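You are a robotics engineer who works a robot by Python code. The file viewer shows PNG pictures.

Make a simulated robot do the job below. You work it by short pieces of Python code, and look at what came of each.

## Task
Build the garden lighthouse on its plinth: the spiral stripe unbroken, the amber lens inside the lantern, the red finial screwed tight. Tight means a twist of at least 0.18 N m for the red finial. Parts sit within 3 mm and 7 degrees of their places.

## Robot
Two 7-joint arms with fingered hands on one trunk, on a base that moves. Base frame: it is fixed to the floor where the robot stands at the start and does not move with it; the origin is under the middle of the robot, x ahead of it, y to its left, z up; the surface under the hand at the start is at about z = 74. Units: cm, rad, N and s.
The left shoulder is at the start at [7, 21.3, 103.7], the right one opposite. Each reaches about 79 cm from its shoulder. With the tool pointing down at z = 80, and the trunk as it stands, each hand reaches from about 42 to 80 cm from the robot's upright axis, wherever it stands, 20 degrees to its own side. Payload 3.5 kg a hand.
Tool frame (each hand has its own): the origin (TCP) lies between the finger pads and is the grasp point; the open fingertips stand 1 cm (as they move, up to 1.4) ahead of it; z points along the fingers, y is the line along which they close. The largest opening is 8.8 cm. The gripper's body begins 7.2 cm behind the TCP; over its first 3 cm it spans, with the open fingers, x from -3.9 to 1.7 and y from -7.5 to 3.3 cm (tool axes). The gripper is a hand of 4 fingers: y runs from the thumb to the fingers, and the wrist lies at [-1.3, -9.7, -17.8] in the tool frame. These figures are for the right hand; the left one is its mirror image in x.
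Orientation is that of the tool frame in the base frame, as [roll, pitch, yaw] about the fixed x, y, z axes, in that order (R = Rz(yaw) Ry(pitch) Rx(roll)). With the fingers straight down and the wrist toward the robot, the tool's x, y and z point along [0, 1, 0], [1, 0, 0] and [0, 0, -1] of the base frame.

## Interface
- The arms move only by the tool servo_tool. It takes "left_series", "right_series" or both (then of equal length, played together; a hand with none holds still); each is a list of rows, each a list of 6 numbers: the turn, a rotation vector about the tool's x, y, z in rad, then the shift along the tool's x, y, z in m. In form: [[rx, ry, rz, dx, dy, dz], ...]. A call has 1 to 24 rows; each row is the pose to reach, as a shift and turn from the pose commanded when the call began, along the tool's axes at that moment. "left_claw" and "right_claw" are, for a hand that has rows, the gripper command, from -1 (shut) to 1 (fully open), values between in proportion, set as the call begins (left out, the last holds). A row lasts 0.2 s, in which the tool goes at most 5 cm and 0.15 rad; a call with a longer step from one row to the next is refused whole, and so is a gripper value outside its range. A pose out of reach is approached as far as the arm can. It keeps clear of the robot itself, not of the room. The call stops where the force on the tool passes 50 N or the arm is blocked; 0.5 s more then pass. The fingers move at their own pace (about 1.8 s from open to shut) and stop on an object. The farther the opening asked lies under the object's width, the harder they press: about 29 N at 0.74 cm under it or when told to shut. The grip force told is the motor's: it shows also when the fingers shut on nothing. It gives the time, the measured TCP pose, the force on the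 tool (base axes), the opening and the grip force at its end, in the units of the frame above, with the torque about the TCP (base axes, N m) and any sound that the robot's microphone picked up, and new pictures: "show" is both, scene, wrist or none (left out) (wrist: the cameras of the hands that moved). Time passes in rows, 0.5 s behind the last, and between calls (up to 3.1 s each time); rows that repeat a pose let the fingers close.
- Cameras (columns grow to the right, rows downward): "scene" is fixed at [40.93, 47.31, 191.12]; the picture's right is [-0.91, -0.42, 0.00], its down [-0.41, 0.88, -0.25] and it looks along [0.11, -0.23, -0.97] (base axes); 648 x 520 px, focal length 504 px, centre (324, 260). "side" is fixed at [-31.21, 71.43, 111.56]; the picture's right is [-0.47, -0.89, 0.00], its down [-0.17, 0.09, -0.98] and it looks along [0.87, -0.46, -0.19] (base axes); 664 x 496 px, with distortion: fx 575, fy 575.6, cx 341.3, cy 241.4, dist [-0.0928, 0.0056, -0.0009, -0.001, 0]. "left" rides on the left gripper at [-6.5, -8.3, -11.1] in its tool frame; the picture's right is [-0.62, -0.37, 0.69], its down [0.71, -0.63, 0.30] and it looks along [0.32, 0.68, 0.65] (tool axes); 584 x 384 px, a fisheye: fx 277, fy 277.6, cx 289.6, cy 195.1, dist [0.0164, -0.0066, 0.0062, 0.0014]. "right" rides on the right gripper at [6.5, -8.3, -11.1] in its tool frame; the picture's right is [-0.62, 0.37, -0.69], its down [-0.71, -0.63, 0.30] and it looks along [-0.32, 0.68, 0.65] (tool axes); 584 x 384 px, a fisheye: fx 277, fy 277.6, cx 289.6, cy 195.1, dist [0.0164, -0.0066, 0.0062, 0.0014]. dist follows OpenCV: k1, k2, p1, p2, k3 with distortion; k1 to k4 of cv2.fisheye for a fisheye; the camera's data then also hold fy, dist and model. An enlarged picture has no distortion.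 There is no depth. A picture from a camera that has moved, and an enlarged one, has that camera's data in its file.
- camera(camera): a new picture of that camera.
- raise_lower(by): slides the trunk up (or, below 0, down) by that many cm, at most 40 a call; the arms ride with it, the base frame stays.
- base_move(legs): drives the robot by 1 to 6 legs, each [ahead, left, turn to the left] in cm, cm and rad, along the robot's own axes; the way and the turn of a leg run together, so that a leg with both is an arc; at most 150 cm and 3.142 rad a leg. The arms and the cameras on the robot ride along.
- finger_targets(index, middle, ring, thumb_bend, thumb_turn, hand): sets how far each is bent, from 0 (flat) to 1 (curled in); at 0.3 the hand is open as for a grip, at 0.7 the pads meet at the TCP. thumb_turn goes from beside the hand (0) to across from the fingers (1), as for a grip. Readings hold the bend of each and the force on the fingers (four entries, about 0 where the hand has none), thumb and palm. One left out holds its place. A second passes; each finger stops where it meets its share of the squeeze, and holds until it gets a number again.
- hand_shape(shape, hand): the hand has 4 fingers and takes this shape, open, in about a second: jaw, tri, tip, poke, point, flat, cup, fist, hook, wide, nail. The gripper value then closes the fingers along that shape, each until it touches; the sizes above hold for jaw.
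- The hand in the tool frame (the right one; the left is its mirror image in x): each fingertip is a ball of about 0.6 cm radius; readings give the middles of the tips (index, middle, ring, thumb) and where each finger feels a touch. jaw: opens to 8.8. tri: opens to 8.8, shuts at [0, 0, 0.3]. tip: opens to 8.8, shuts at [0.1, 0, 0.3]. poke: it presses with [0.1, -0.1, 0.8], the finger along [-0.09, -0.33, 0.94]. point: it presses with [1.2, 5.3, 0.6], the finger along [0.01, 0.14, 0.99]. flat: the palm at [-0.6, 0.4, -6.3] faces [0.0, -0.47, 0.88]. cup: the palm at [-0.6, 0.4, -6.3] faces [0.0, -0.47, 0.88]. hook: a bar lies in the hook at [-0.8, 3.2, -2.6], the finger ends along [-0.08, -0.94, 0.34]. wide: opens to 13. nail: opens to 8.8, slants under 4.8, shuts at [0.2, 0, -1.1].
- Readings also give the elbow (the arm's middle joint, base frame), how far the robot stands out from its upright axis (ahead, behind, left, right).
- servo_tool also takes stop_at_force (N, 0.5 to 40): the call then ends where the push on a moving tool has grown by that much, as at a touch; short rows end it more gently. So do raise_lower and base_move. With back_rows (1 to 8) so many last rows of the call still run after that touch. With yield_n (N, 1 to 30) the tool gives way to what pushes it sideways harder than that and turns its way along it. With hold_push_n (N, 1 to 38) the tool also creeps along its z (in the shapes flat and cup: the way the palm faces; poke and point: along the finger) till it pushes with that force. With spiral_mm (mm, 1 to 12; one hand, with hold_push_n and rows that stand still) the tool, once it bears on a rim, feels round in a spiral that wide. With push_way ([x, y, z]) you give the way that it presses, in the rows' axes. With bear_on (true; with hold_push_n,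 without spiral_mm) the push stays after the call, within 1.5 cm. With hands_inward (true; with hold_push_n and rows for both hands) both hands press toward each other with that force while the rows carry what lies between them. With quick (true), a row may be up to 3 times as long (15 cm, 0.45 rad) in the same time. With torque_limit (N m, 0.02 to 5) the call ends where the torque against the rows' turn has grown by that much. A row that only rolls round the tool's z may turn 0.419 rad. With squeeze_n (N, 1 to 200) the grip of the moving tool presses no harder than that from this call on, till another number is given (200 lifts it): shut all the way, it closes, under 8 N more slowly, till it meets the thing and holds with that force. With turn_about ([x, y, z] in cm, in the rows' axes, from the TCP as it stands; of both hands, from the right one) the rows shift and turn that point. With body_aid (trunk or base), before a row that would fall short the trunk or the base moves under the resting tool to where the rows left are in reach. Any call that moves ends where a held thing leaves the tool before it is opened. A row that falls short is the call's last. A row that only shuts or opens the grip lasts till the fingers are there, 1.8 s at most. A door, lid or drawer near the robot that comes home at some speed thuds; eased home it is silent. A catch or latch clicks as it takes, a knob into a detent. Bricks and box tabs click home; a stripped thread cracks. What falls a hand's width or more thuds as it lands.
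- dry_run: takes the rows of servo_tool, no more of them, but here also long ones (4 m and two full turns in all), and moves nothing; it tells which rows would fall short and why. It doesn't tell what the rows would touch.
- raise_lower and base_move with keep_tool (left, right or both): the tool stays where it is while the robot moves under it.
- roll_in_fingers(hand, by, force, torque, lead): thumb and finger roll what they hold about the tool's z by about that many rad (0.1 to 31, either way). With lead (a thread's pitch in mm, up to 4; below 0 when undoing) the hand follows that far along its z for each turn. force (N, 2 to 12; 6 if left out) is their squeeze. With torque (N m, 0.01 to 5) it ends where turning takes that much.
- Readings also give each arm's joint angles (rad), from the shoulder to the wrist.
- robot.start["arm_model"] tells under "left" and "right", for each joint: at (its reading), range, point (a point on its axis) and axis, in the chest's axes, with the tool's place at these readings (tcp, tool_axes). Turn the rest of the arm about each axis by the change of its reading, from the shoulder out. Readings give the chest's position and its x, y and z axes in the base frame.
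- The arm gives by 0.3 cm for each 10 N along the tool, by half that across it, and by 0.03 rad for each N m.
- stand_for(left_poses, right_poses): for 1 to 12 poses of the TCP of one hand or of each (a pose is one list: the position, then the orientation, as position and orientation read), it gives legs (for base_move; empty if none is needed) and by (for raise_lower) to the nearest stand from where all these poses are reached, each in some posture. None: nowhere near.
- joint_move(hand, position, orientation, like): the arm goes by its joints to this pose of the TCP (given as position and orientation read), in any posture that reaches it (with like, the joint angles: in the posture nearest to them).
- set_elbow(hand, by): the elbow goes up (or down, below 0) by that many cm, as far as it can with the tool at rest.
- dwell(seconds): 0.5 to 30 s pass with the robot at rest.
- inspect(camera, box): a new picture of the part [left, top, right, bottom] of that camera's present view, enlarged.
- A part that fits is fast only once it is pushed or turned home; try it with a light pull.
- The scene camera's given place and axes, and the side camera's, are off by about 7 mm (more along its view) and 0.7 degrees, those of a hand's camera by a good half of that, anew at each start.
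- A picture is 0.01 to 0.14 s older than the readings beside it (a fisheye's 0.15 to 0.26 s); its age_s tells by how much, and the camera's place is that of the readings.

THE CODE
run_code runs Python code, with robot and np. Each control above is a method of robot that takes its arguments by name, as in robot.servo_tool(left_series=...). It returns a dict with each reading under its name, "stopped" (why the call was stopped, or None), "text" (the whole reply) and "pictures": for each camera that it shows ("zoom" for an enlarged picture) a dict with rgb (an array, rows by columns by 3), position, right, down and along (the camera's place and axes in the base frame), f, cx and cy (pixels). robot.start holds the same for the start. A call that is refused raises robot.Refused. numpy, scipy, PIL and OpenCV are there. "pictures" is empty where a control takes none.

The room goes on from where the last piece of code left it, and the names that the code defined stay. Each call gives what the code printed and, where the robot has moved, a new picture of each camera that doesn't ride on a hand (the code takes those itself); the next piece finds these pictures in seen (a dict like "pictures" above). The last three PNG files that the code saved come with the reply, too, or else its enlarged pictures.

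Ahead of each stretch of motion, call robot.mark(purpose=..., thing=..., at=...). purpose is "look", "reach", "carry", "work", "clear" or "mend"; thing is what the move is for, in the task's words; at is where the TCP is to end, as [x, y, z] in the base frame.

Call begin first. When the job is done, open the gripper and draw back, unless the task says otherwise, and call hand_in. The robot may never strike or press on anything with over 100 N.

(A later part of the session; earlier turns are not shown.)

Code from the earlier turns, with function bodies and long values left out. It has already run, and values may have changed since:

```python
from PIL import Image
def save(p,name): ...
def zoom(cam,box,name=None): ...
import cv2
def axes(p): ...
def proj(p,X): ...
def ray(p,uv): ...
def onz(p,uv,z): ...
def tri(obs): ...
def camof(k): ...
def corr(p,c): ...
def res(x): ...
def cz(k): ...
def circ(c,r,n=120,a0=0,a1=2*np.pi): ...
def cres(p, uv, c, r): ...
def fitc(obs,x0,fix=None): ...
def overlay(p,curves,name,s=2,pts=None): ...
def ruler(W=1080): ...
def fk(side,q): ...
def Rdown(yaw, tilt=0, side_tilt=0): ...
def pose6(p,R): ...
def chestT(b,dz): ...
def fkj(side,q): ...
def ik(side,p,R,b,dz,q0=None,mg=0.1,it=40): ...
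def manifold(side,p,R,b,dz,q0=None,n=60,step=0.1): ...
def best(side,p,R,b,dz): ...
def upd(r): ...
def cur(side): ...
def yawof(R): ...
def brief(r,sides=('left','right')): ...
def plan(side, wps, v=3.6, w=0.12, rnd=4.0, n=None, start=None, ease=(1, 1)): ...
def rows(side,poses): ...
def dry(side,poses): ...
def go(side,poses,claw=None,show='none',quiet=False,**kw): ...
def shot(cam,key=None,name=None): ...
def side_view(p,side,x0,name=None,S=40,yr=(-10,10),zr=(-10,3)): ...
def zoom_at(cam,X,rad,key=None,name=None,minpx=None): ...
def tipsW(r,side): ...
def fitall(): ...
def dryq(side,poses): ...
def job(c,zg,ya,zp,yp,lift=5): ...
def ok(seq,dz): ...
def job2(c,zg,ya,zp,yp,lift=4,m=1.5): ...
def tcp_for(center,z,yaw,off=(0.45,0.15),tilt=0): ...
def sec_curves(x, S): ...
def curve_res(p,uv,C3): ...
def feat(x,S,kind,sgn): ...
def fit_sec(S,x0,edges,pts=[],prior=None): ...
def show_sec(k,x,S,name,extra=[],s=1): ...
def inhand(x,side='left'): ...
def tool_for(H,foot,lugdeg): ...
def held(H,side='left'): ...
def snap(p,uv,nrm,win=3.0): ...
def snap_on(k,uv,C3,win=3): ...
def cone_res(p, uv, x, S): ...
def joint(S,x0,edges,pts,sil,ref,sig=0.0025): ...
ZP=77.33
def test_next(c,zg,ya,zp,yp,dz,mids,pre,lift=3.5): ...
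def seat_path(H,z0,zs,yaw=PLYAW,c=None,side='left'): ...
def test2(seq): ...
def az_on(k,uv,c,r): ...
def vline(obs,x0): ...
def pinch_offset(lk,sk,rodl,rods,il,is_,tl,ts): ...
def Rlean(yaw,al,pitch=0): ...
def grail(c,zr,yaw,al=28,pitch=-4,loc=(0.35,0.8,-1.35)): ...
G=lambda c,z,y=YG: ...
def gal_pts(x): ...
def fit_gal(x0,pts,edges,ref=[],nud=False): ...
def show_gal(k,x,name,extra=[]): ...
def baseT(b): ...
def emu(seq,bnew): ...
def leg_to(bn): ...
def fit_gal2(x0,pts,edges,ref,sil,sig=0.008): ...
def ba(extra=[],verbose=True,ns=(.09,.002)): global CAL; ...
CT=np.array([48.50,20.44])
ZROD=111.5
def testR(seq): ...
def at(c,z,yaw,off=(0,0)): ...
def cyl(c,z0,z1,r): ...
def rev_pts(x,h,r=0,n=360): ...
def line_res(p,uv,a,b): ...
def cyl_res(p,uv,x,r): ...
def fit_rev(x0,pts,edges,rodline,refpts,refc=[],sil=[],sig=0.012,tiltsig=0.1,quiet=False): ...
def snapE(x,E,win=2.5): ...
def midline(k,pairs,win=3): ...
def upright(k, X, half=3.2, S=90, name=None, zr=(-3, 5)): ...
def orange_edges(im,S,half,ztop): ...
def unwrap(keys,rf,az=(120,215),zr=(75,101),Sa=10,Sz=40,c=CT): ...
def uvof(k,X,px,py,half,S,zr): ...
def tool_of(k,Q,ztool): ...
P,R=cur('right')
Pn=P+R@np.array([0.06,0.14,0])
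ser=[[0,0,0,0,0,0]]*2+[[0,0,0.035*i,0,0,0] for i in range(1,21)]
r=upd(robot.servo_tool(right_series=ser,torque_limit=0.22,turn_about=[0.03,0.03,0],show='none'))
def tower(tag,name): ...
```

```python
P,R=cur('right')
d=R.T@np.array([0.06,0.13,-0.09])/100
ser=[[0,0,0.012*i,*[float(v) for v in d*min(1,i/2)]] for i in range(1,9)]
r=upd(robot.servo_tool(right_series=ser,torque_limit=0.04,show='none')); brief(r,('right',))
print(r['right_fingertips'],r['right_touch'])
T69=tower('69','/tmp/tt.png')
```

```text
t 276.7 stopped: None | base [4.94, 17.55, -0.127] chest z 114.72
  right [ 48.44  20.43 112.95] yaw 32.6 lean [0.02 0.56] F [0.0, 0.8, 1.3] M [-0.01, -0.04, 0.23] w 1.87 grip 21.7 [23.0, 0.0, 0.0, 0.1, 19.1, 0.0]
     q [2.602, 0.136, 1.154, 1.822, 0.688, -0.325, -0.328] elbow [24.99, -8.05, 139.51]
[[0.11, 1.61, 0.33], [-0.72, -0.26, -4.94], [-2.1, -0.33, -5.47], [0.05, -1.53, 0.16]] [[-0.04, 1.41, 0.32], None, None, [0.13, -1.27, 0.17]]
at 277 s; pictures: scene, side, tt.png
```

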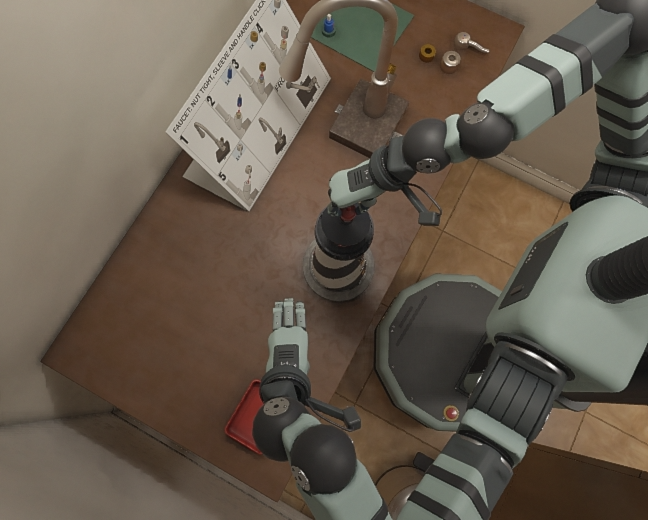

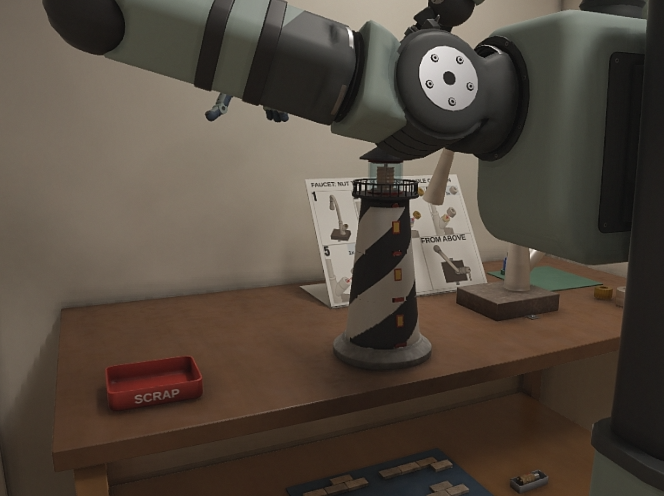

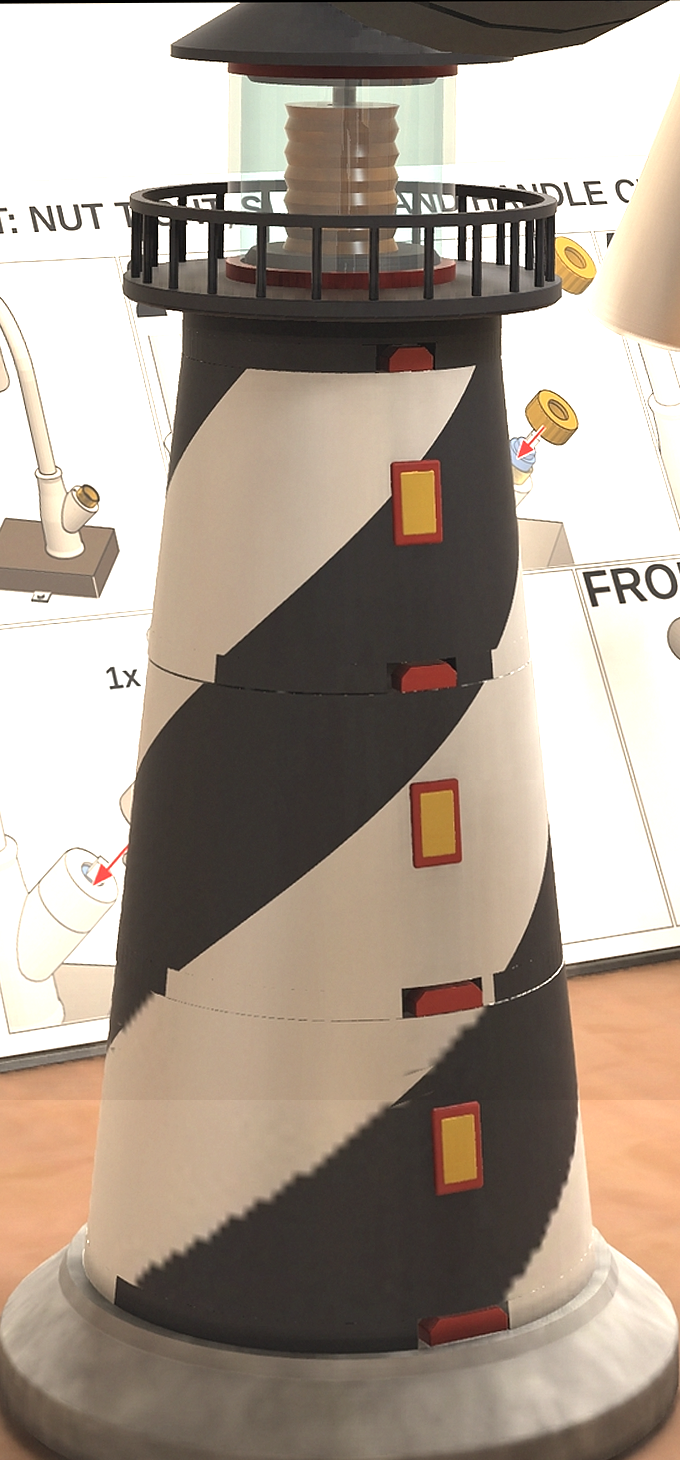

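```python
print([ (k,v) for k,v in r.items() if k not in('pictures','text') and not k.startswith(('left','right'))])
ser=[[0,0,-a,0,0,0] for a in [0.02,0.045,0.07,0.09,0.11,0.125,0.14,0.155]]
r=upd(robot.servo_tool(right_series=ser,torque_limit=0.30,show='none')); brief(r,('right',))
print(r['right_fingertips'],r['right_touch'])
T70=tower('70','/tmp/tt.png')
```

```text
[('stopped', None), ('clock', 276.7), ('trunk travel left (down, up)', [-71.0, 13.0]), ('robot x, y, heading', [4.94, 17.55, -0.127]), ('stands out', [47.5, 26.5, 56.7, 28.8]), ('chest position', [5.17, 17.67, 114.72]), ('chest axes', [[0.9915, -0.1304, -0.0022], [0.1304, 0.9915, -0.0019], [0.0025, 0.0016, 1.0]])]
t 278.4 stopped: None | base [4.94, 17.55, -0.127] chest z 114.72
  right [ 48.54  20.37 113.21] yaw 40.8 lean [0.21 0.25] F [0.0, 1.5, 1.2] M [0.01, -0.01, 0.1] w 1.87 grip 21.7 [21.0, 0.0, 0.0, 0.0, 19.2, 0.0]
     q [2.574, 0.171, 1.136, 1.806, 0.614, -0.363, -0.478] elbow [25.5, -9.17, 139.17]
[[0.05, 1.54, 0.32], [-0.72, -0.26, -4.94], [-2.1, -0.33, -5.47], [0.32, -1.61, 0.21]] [[0.01, 1.3, 0.34], None, None, [0.19, -1.28, 0.17]]
at 278 s; pictures: scene, side, tt.png
```

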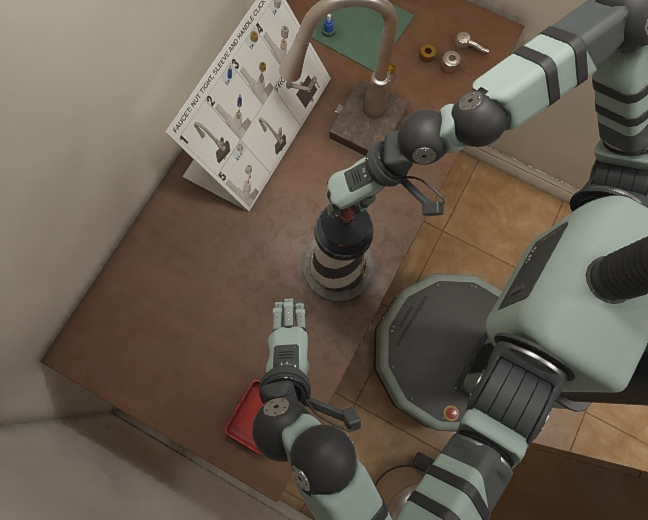

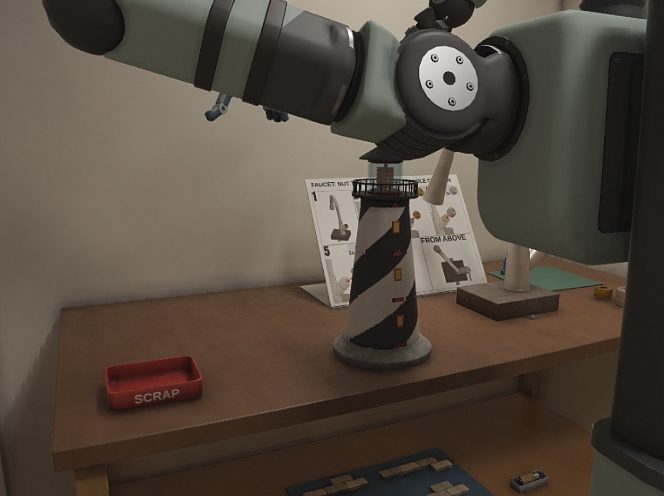

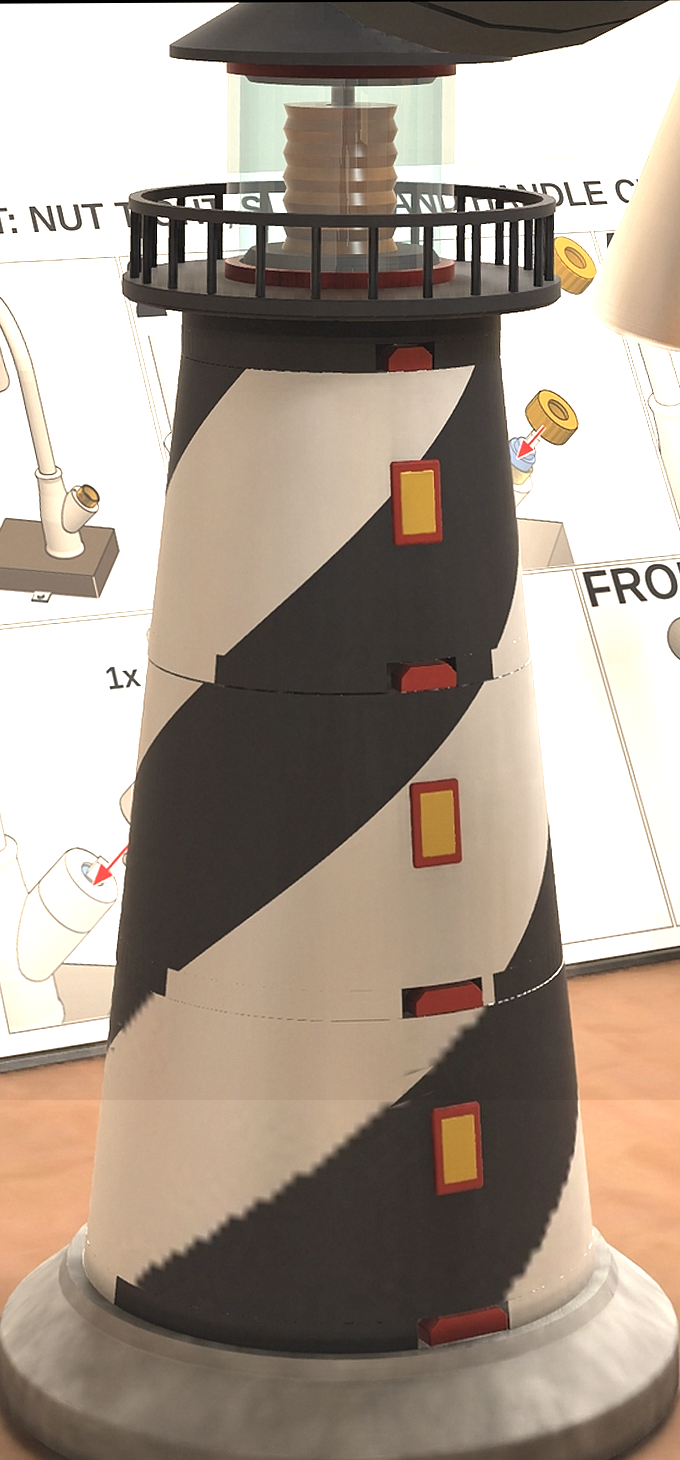

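```python
P,R=cur('right')
d=R.T@np.array([0.0,0.06,0.0])/100
ser=[[0,0,-a,*[float(v) for v in d]] for a in [0.03,0.065,0.10,0.13,0.16,0.185,0.21,0.235,0.255]]
r=upd(robot.servo_tool(right_series=ser,torque_limit=0.17,show='none')); brief(r,('right',))
print(r['right_fingertips'],r['right_touch'])
T71=tower('71','/tmp/tt.png')
Image.fromarray(np.hstack([T70,T71])).save('/tmp/tt.png')
```

```text
t 280.6 stopped: None | base [4.94, 17.55, -0.127] chest z 114.72
  right [ 48.5   20.58 112.97] yaw 55.5 lean [0.28 0.41] F [-1.0, 0.3, 1.2] M [0.01, -0.02, -0.06] w 2.18 grip 21.6 [13.0, 0.0, 0.0, 0.1, 14.7, 0.0]
     q [2.524, 0.209, 1.108, 1.763, 0.49, -0.463, -0.723] elbow [26.57, -10.53, 137.74]
[[0.05, 1.54, 0.32], [-0.72, -0.26, -4.94], [-2.1, -0.33, -5.47], [0.22, -1.64, 0.09]] [[-0.04, 1.25, 0.3], None, None, [0.08, -1.32, 0.2]]
at 281 s; pictures: scene, side, tt.png
```

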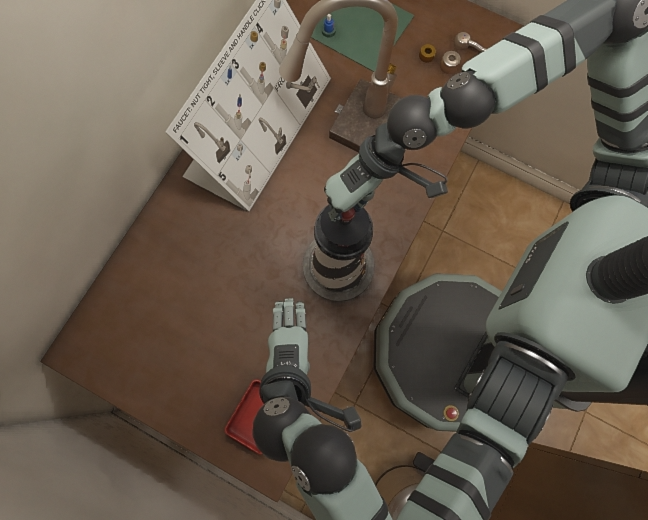

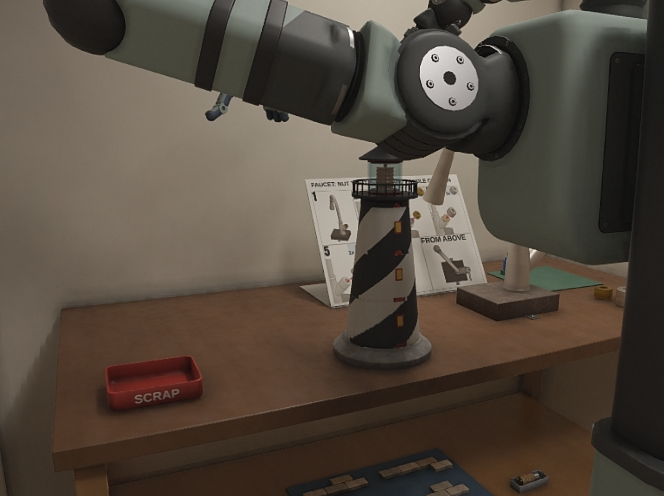

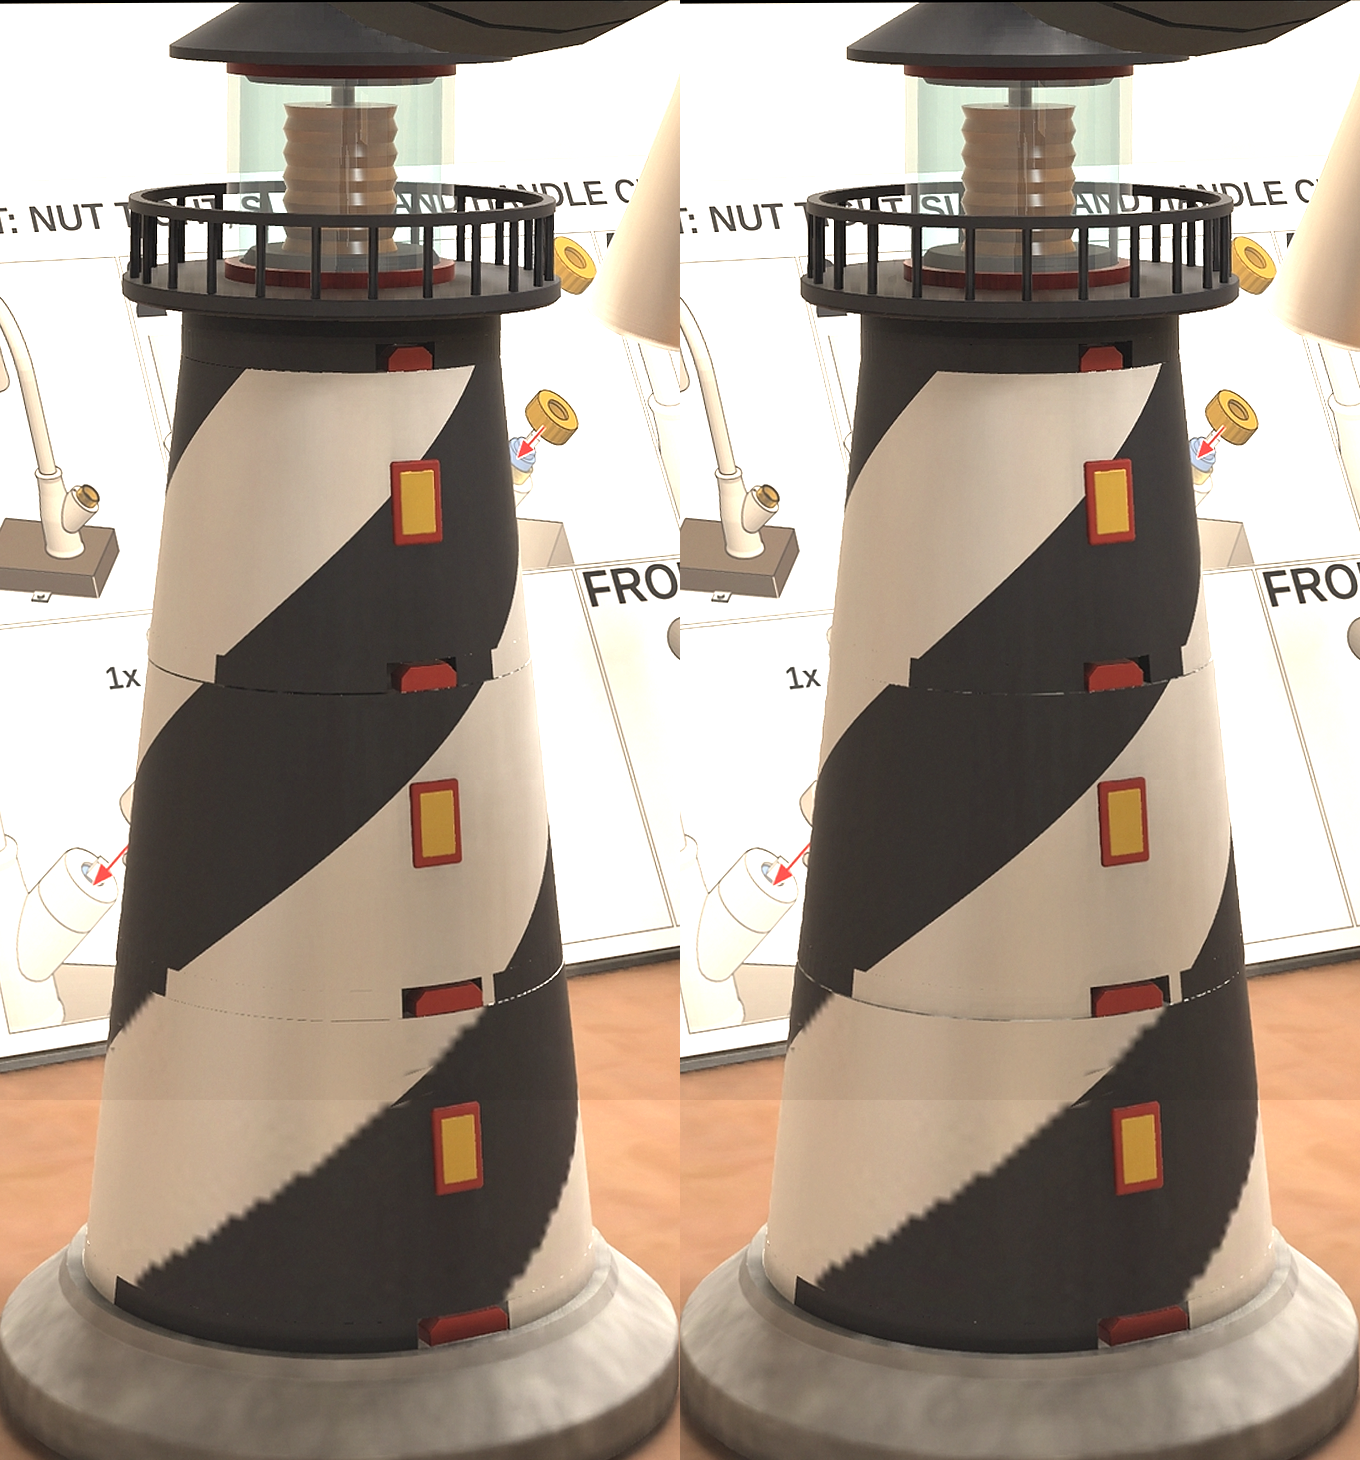

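```python
P,R=cur('right')
end=np.array([41.0,4.0,119.0])
robot.mark(purpose='clear',thing='red finial',at=[float(v) for v in end])
r=go('right',[(P,R)],claw=0.35,quiet=True); print(r['stopped'],r['right_gripper_width'],r['right_finger forces'])
assert r['right_gripper_width']>4
P,R=cur('right')
poses=plan('right',[(P+[0,0,5.5],R),(end,Rdown(40))],v=3.0,rnd=1.5)
print(testR(poses)); print(np.array([p for p,_ in poses]))
r=go('right',poses,claw=1)
T72=tower('72','/tmp/tt.png')
zoom_at('left',[*CT,108],9,key='l_72'); upright('l_72',[*CT,108],half=7,S=55,name='/tmp/u_l.png',zr=(-9,8))
zoom_at('scene',[*CT,98],16,key='sc_72',name='/tmp/sc72.png');
```

```text
None 5.77 [0.1, 0.0, 0.0, 0.0, 0.0, 0.1]
OK
[[ 48.59  20.59 113.86]
 [ 48.59  20.59 116.19]
 [ 48.28  19.92 118.36]
 [ 47.13  17.4  118.57]
 [ 45.92  14.76 118.66]
 [ 44.72  12.13 118.74]
 [ 43.51   9.49 118.82]
 [ 42.31   6.86 118.91]
 [ 41.35   4.77 118.98]
 [ 41.     4.   119.  ]]
t 284.6 stopped: None | base [4.94, 17.55, -0.127] chest z 114.68
  right [ 40.92   4.06 118.98] yaw 39.7 lean [-0.03  0.27] F [-0.3, 0.3, 0.1] M [0.01, 0.01, 0.01] w 8.39 grip 0.0 [0.1, 0.0, 0.0, 0.0, 0.0, 0.0]
     q [2.744, 0.761, 1.246, 2.101, 0.935, -0.581, -0.712] elbow [16.35, -24.01, 135.86]
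l_72 right is [-0.91 -0.41]
at 285 s; pictures: scene, side, tt.png, u_l.png, sc72.png
```

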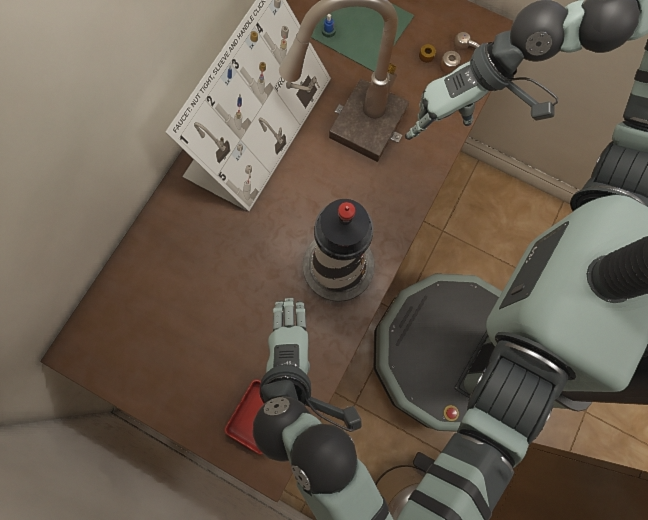

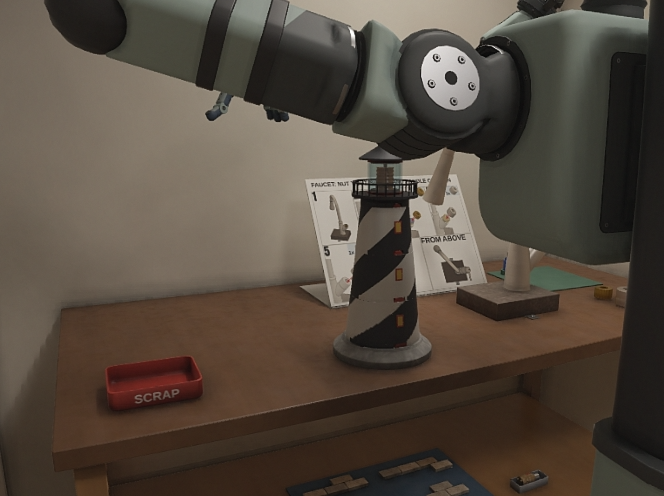

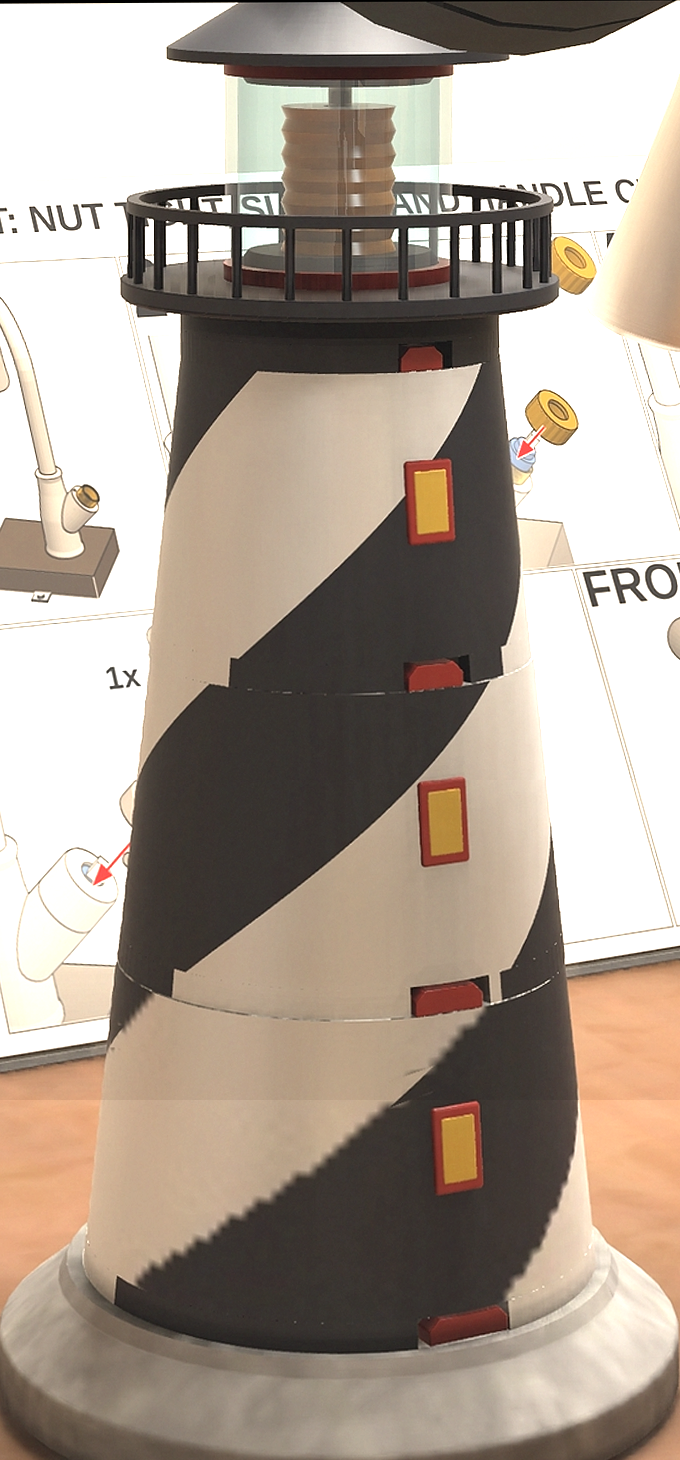

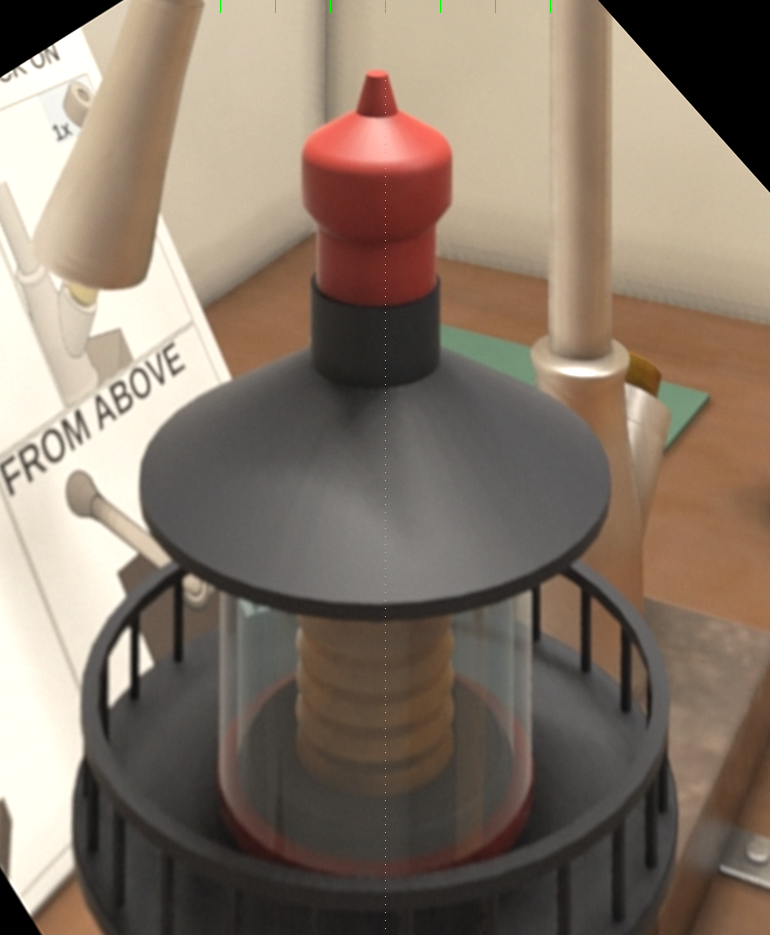

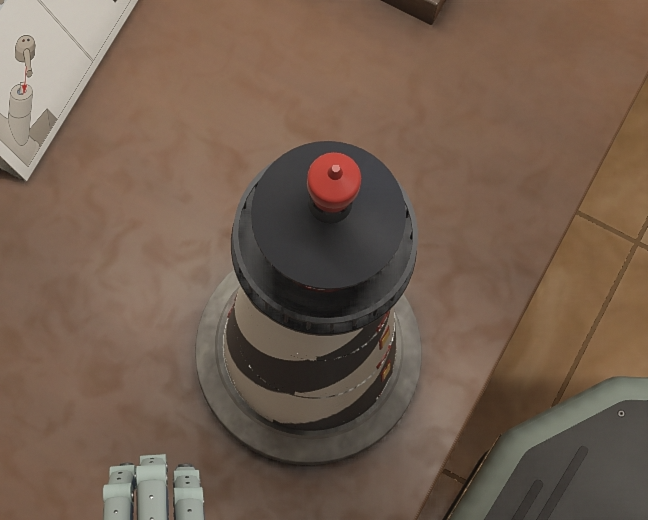

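```python
zoom_at('scene',[*CT,100],12,key='sc_73')
overlay(cz('sc_73'),[circ([*CT,107.4],4.3,70),circ([*CT,113.1],1.4,30),circ([*CT,101.55],5.45,70),circ([*CT,ZP],6.4,70)],'/tmp/o.png',s=1.5)
a=np.asarray(robot.start['pictures']['scene']['rgb']).astype('uint8'); b=np.asarray(robot.camera(camera='scene')['pictures']['scene']['rgb']).astype('uint8')
Image.fromarray(np.hstack([a,b])).save('/tmp/c.png')
```

```text
at 285 s; pictures: o.png, c.png
```

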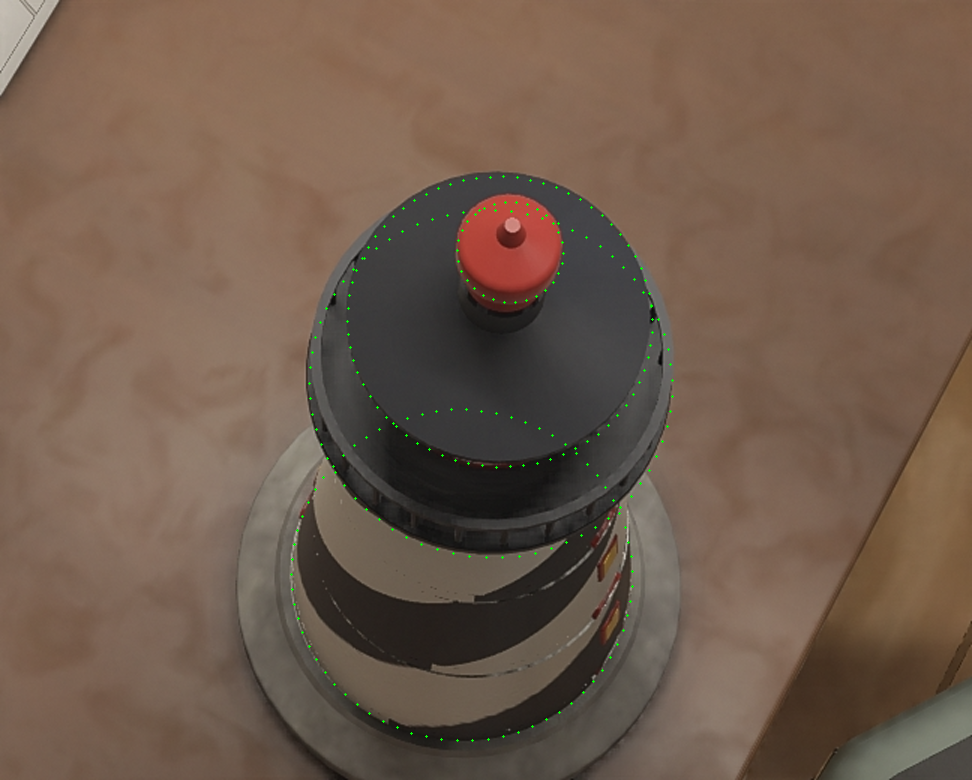

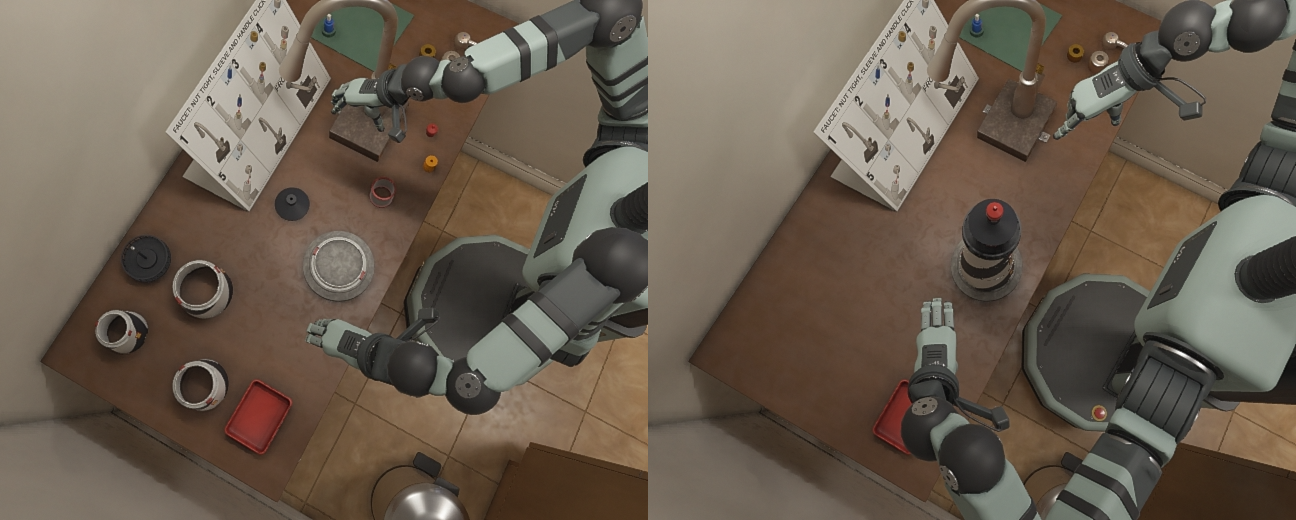

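Request:
hand_in()

```text
Handed in.
```

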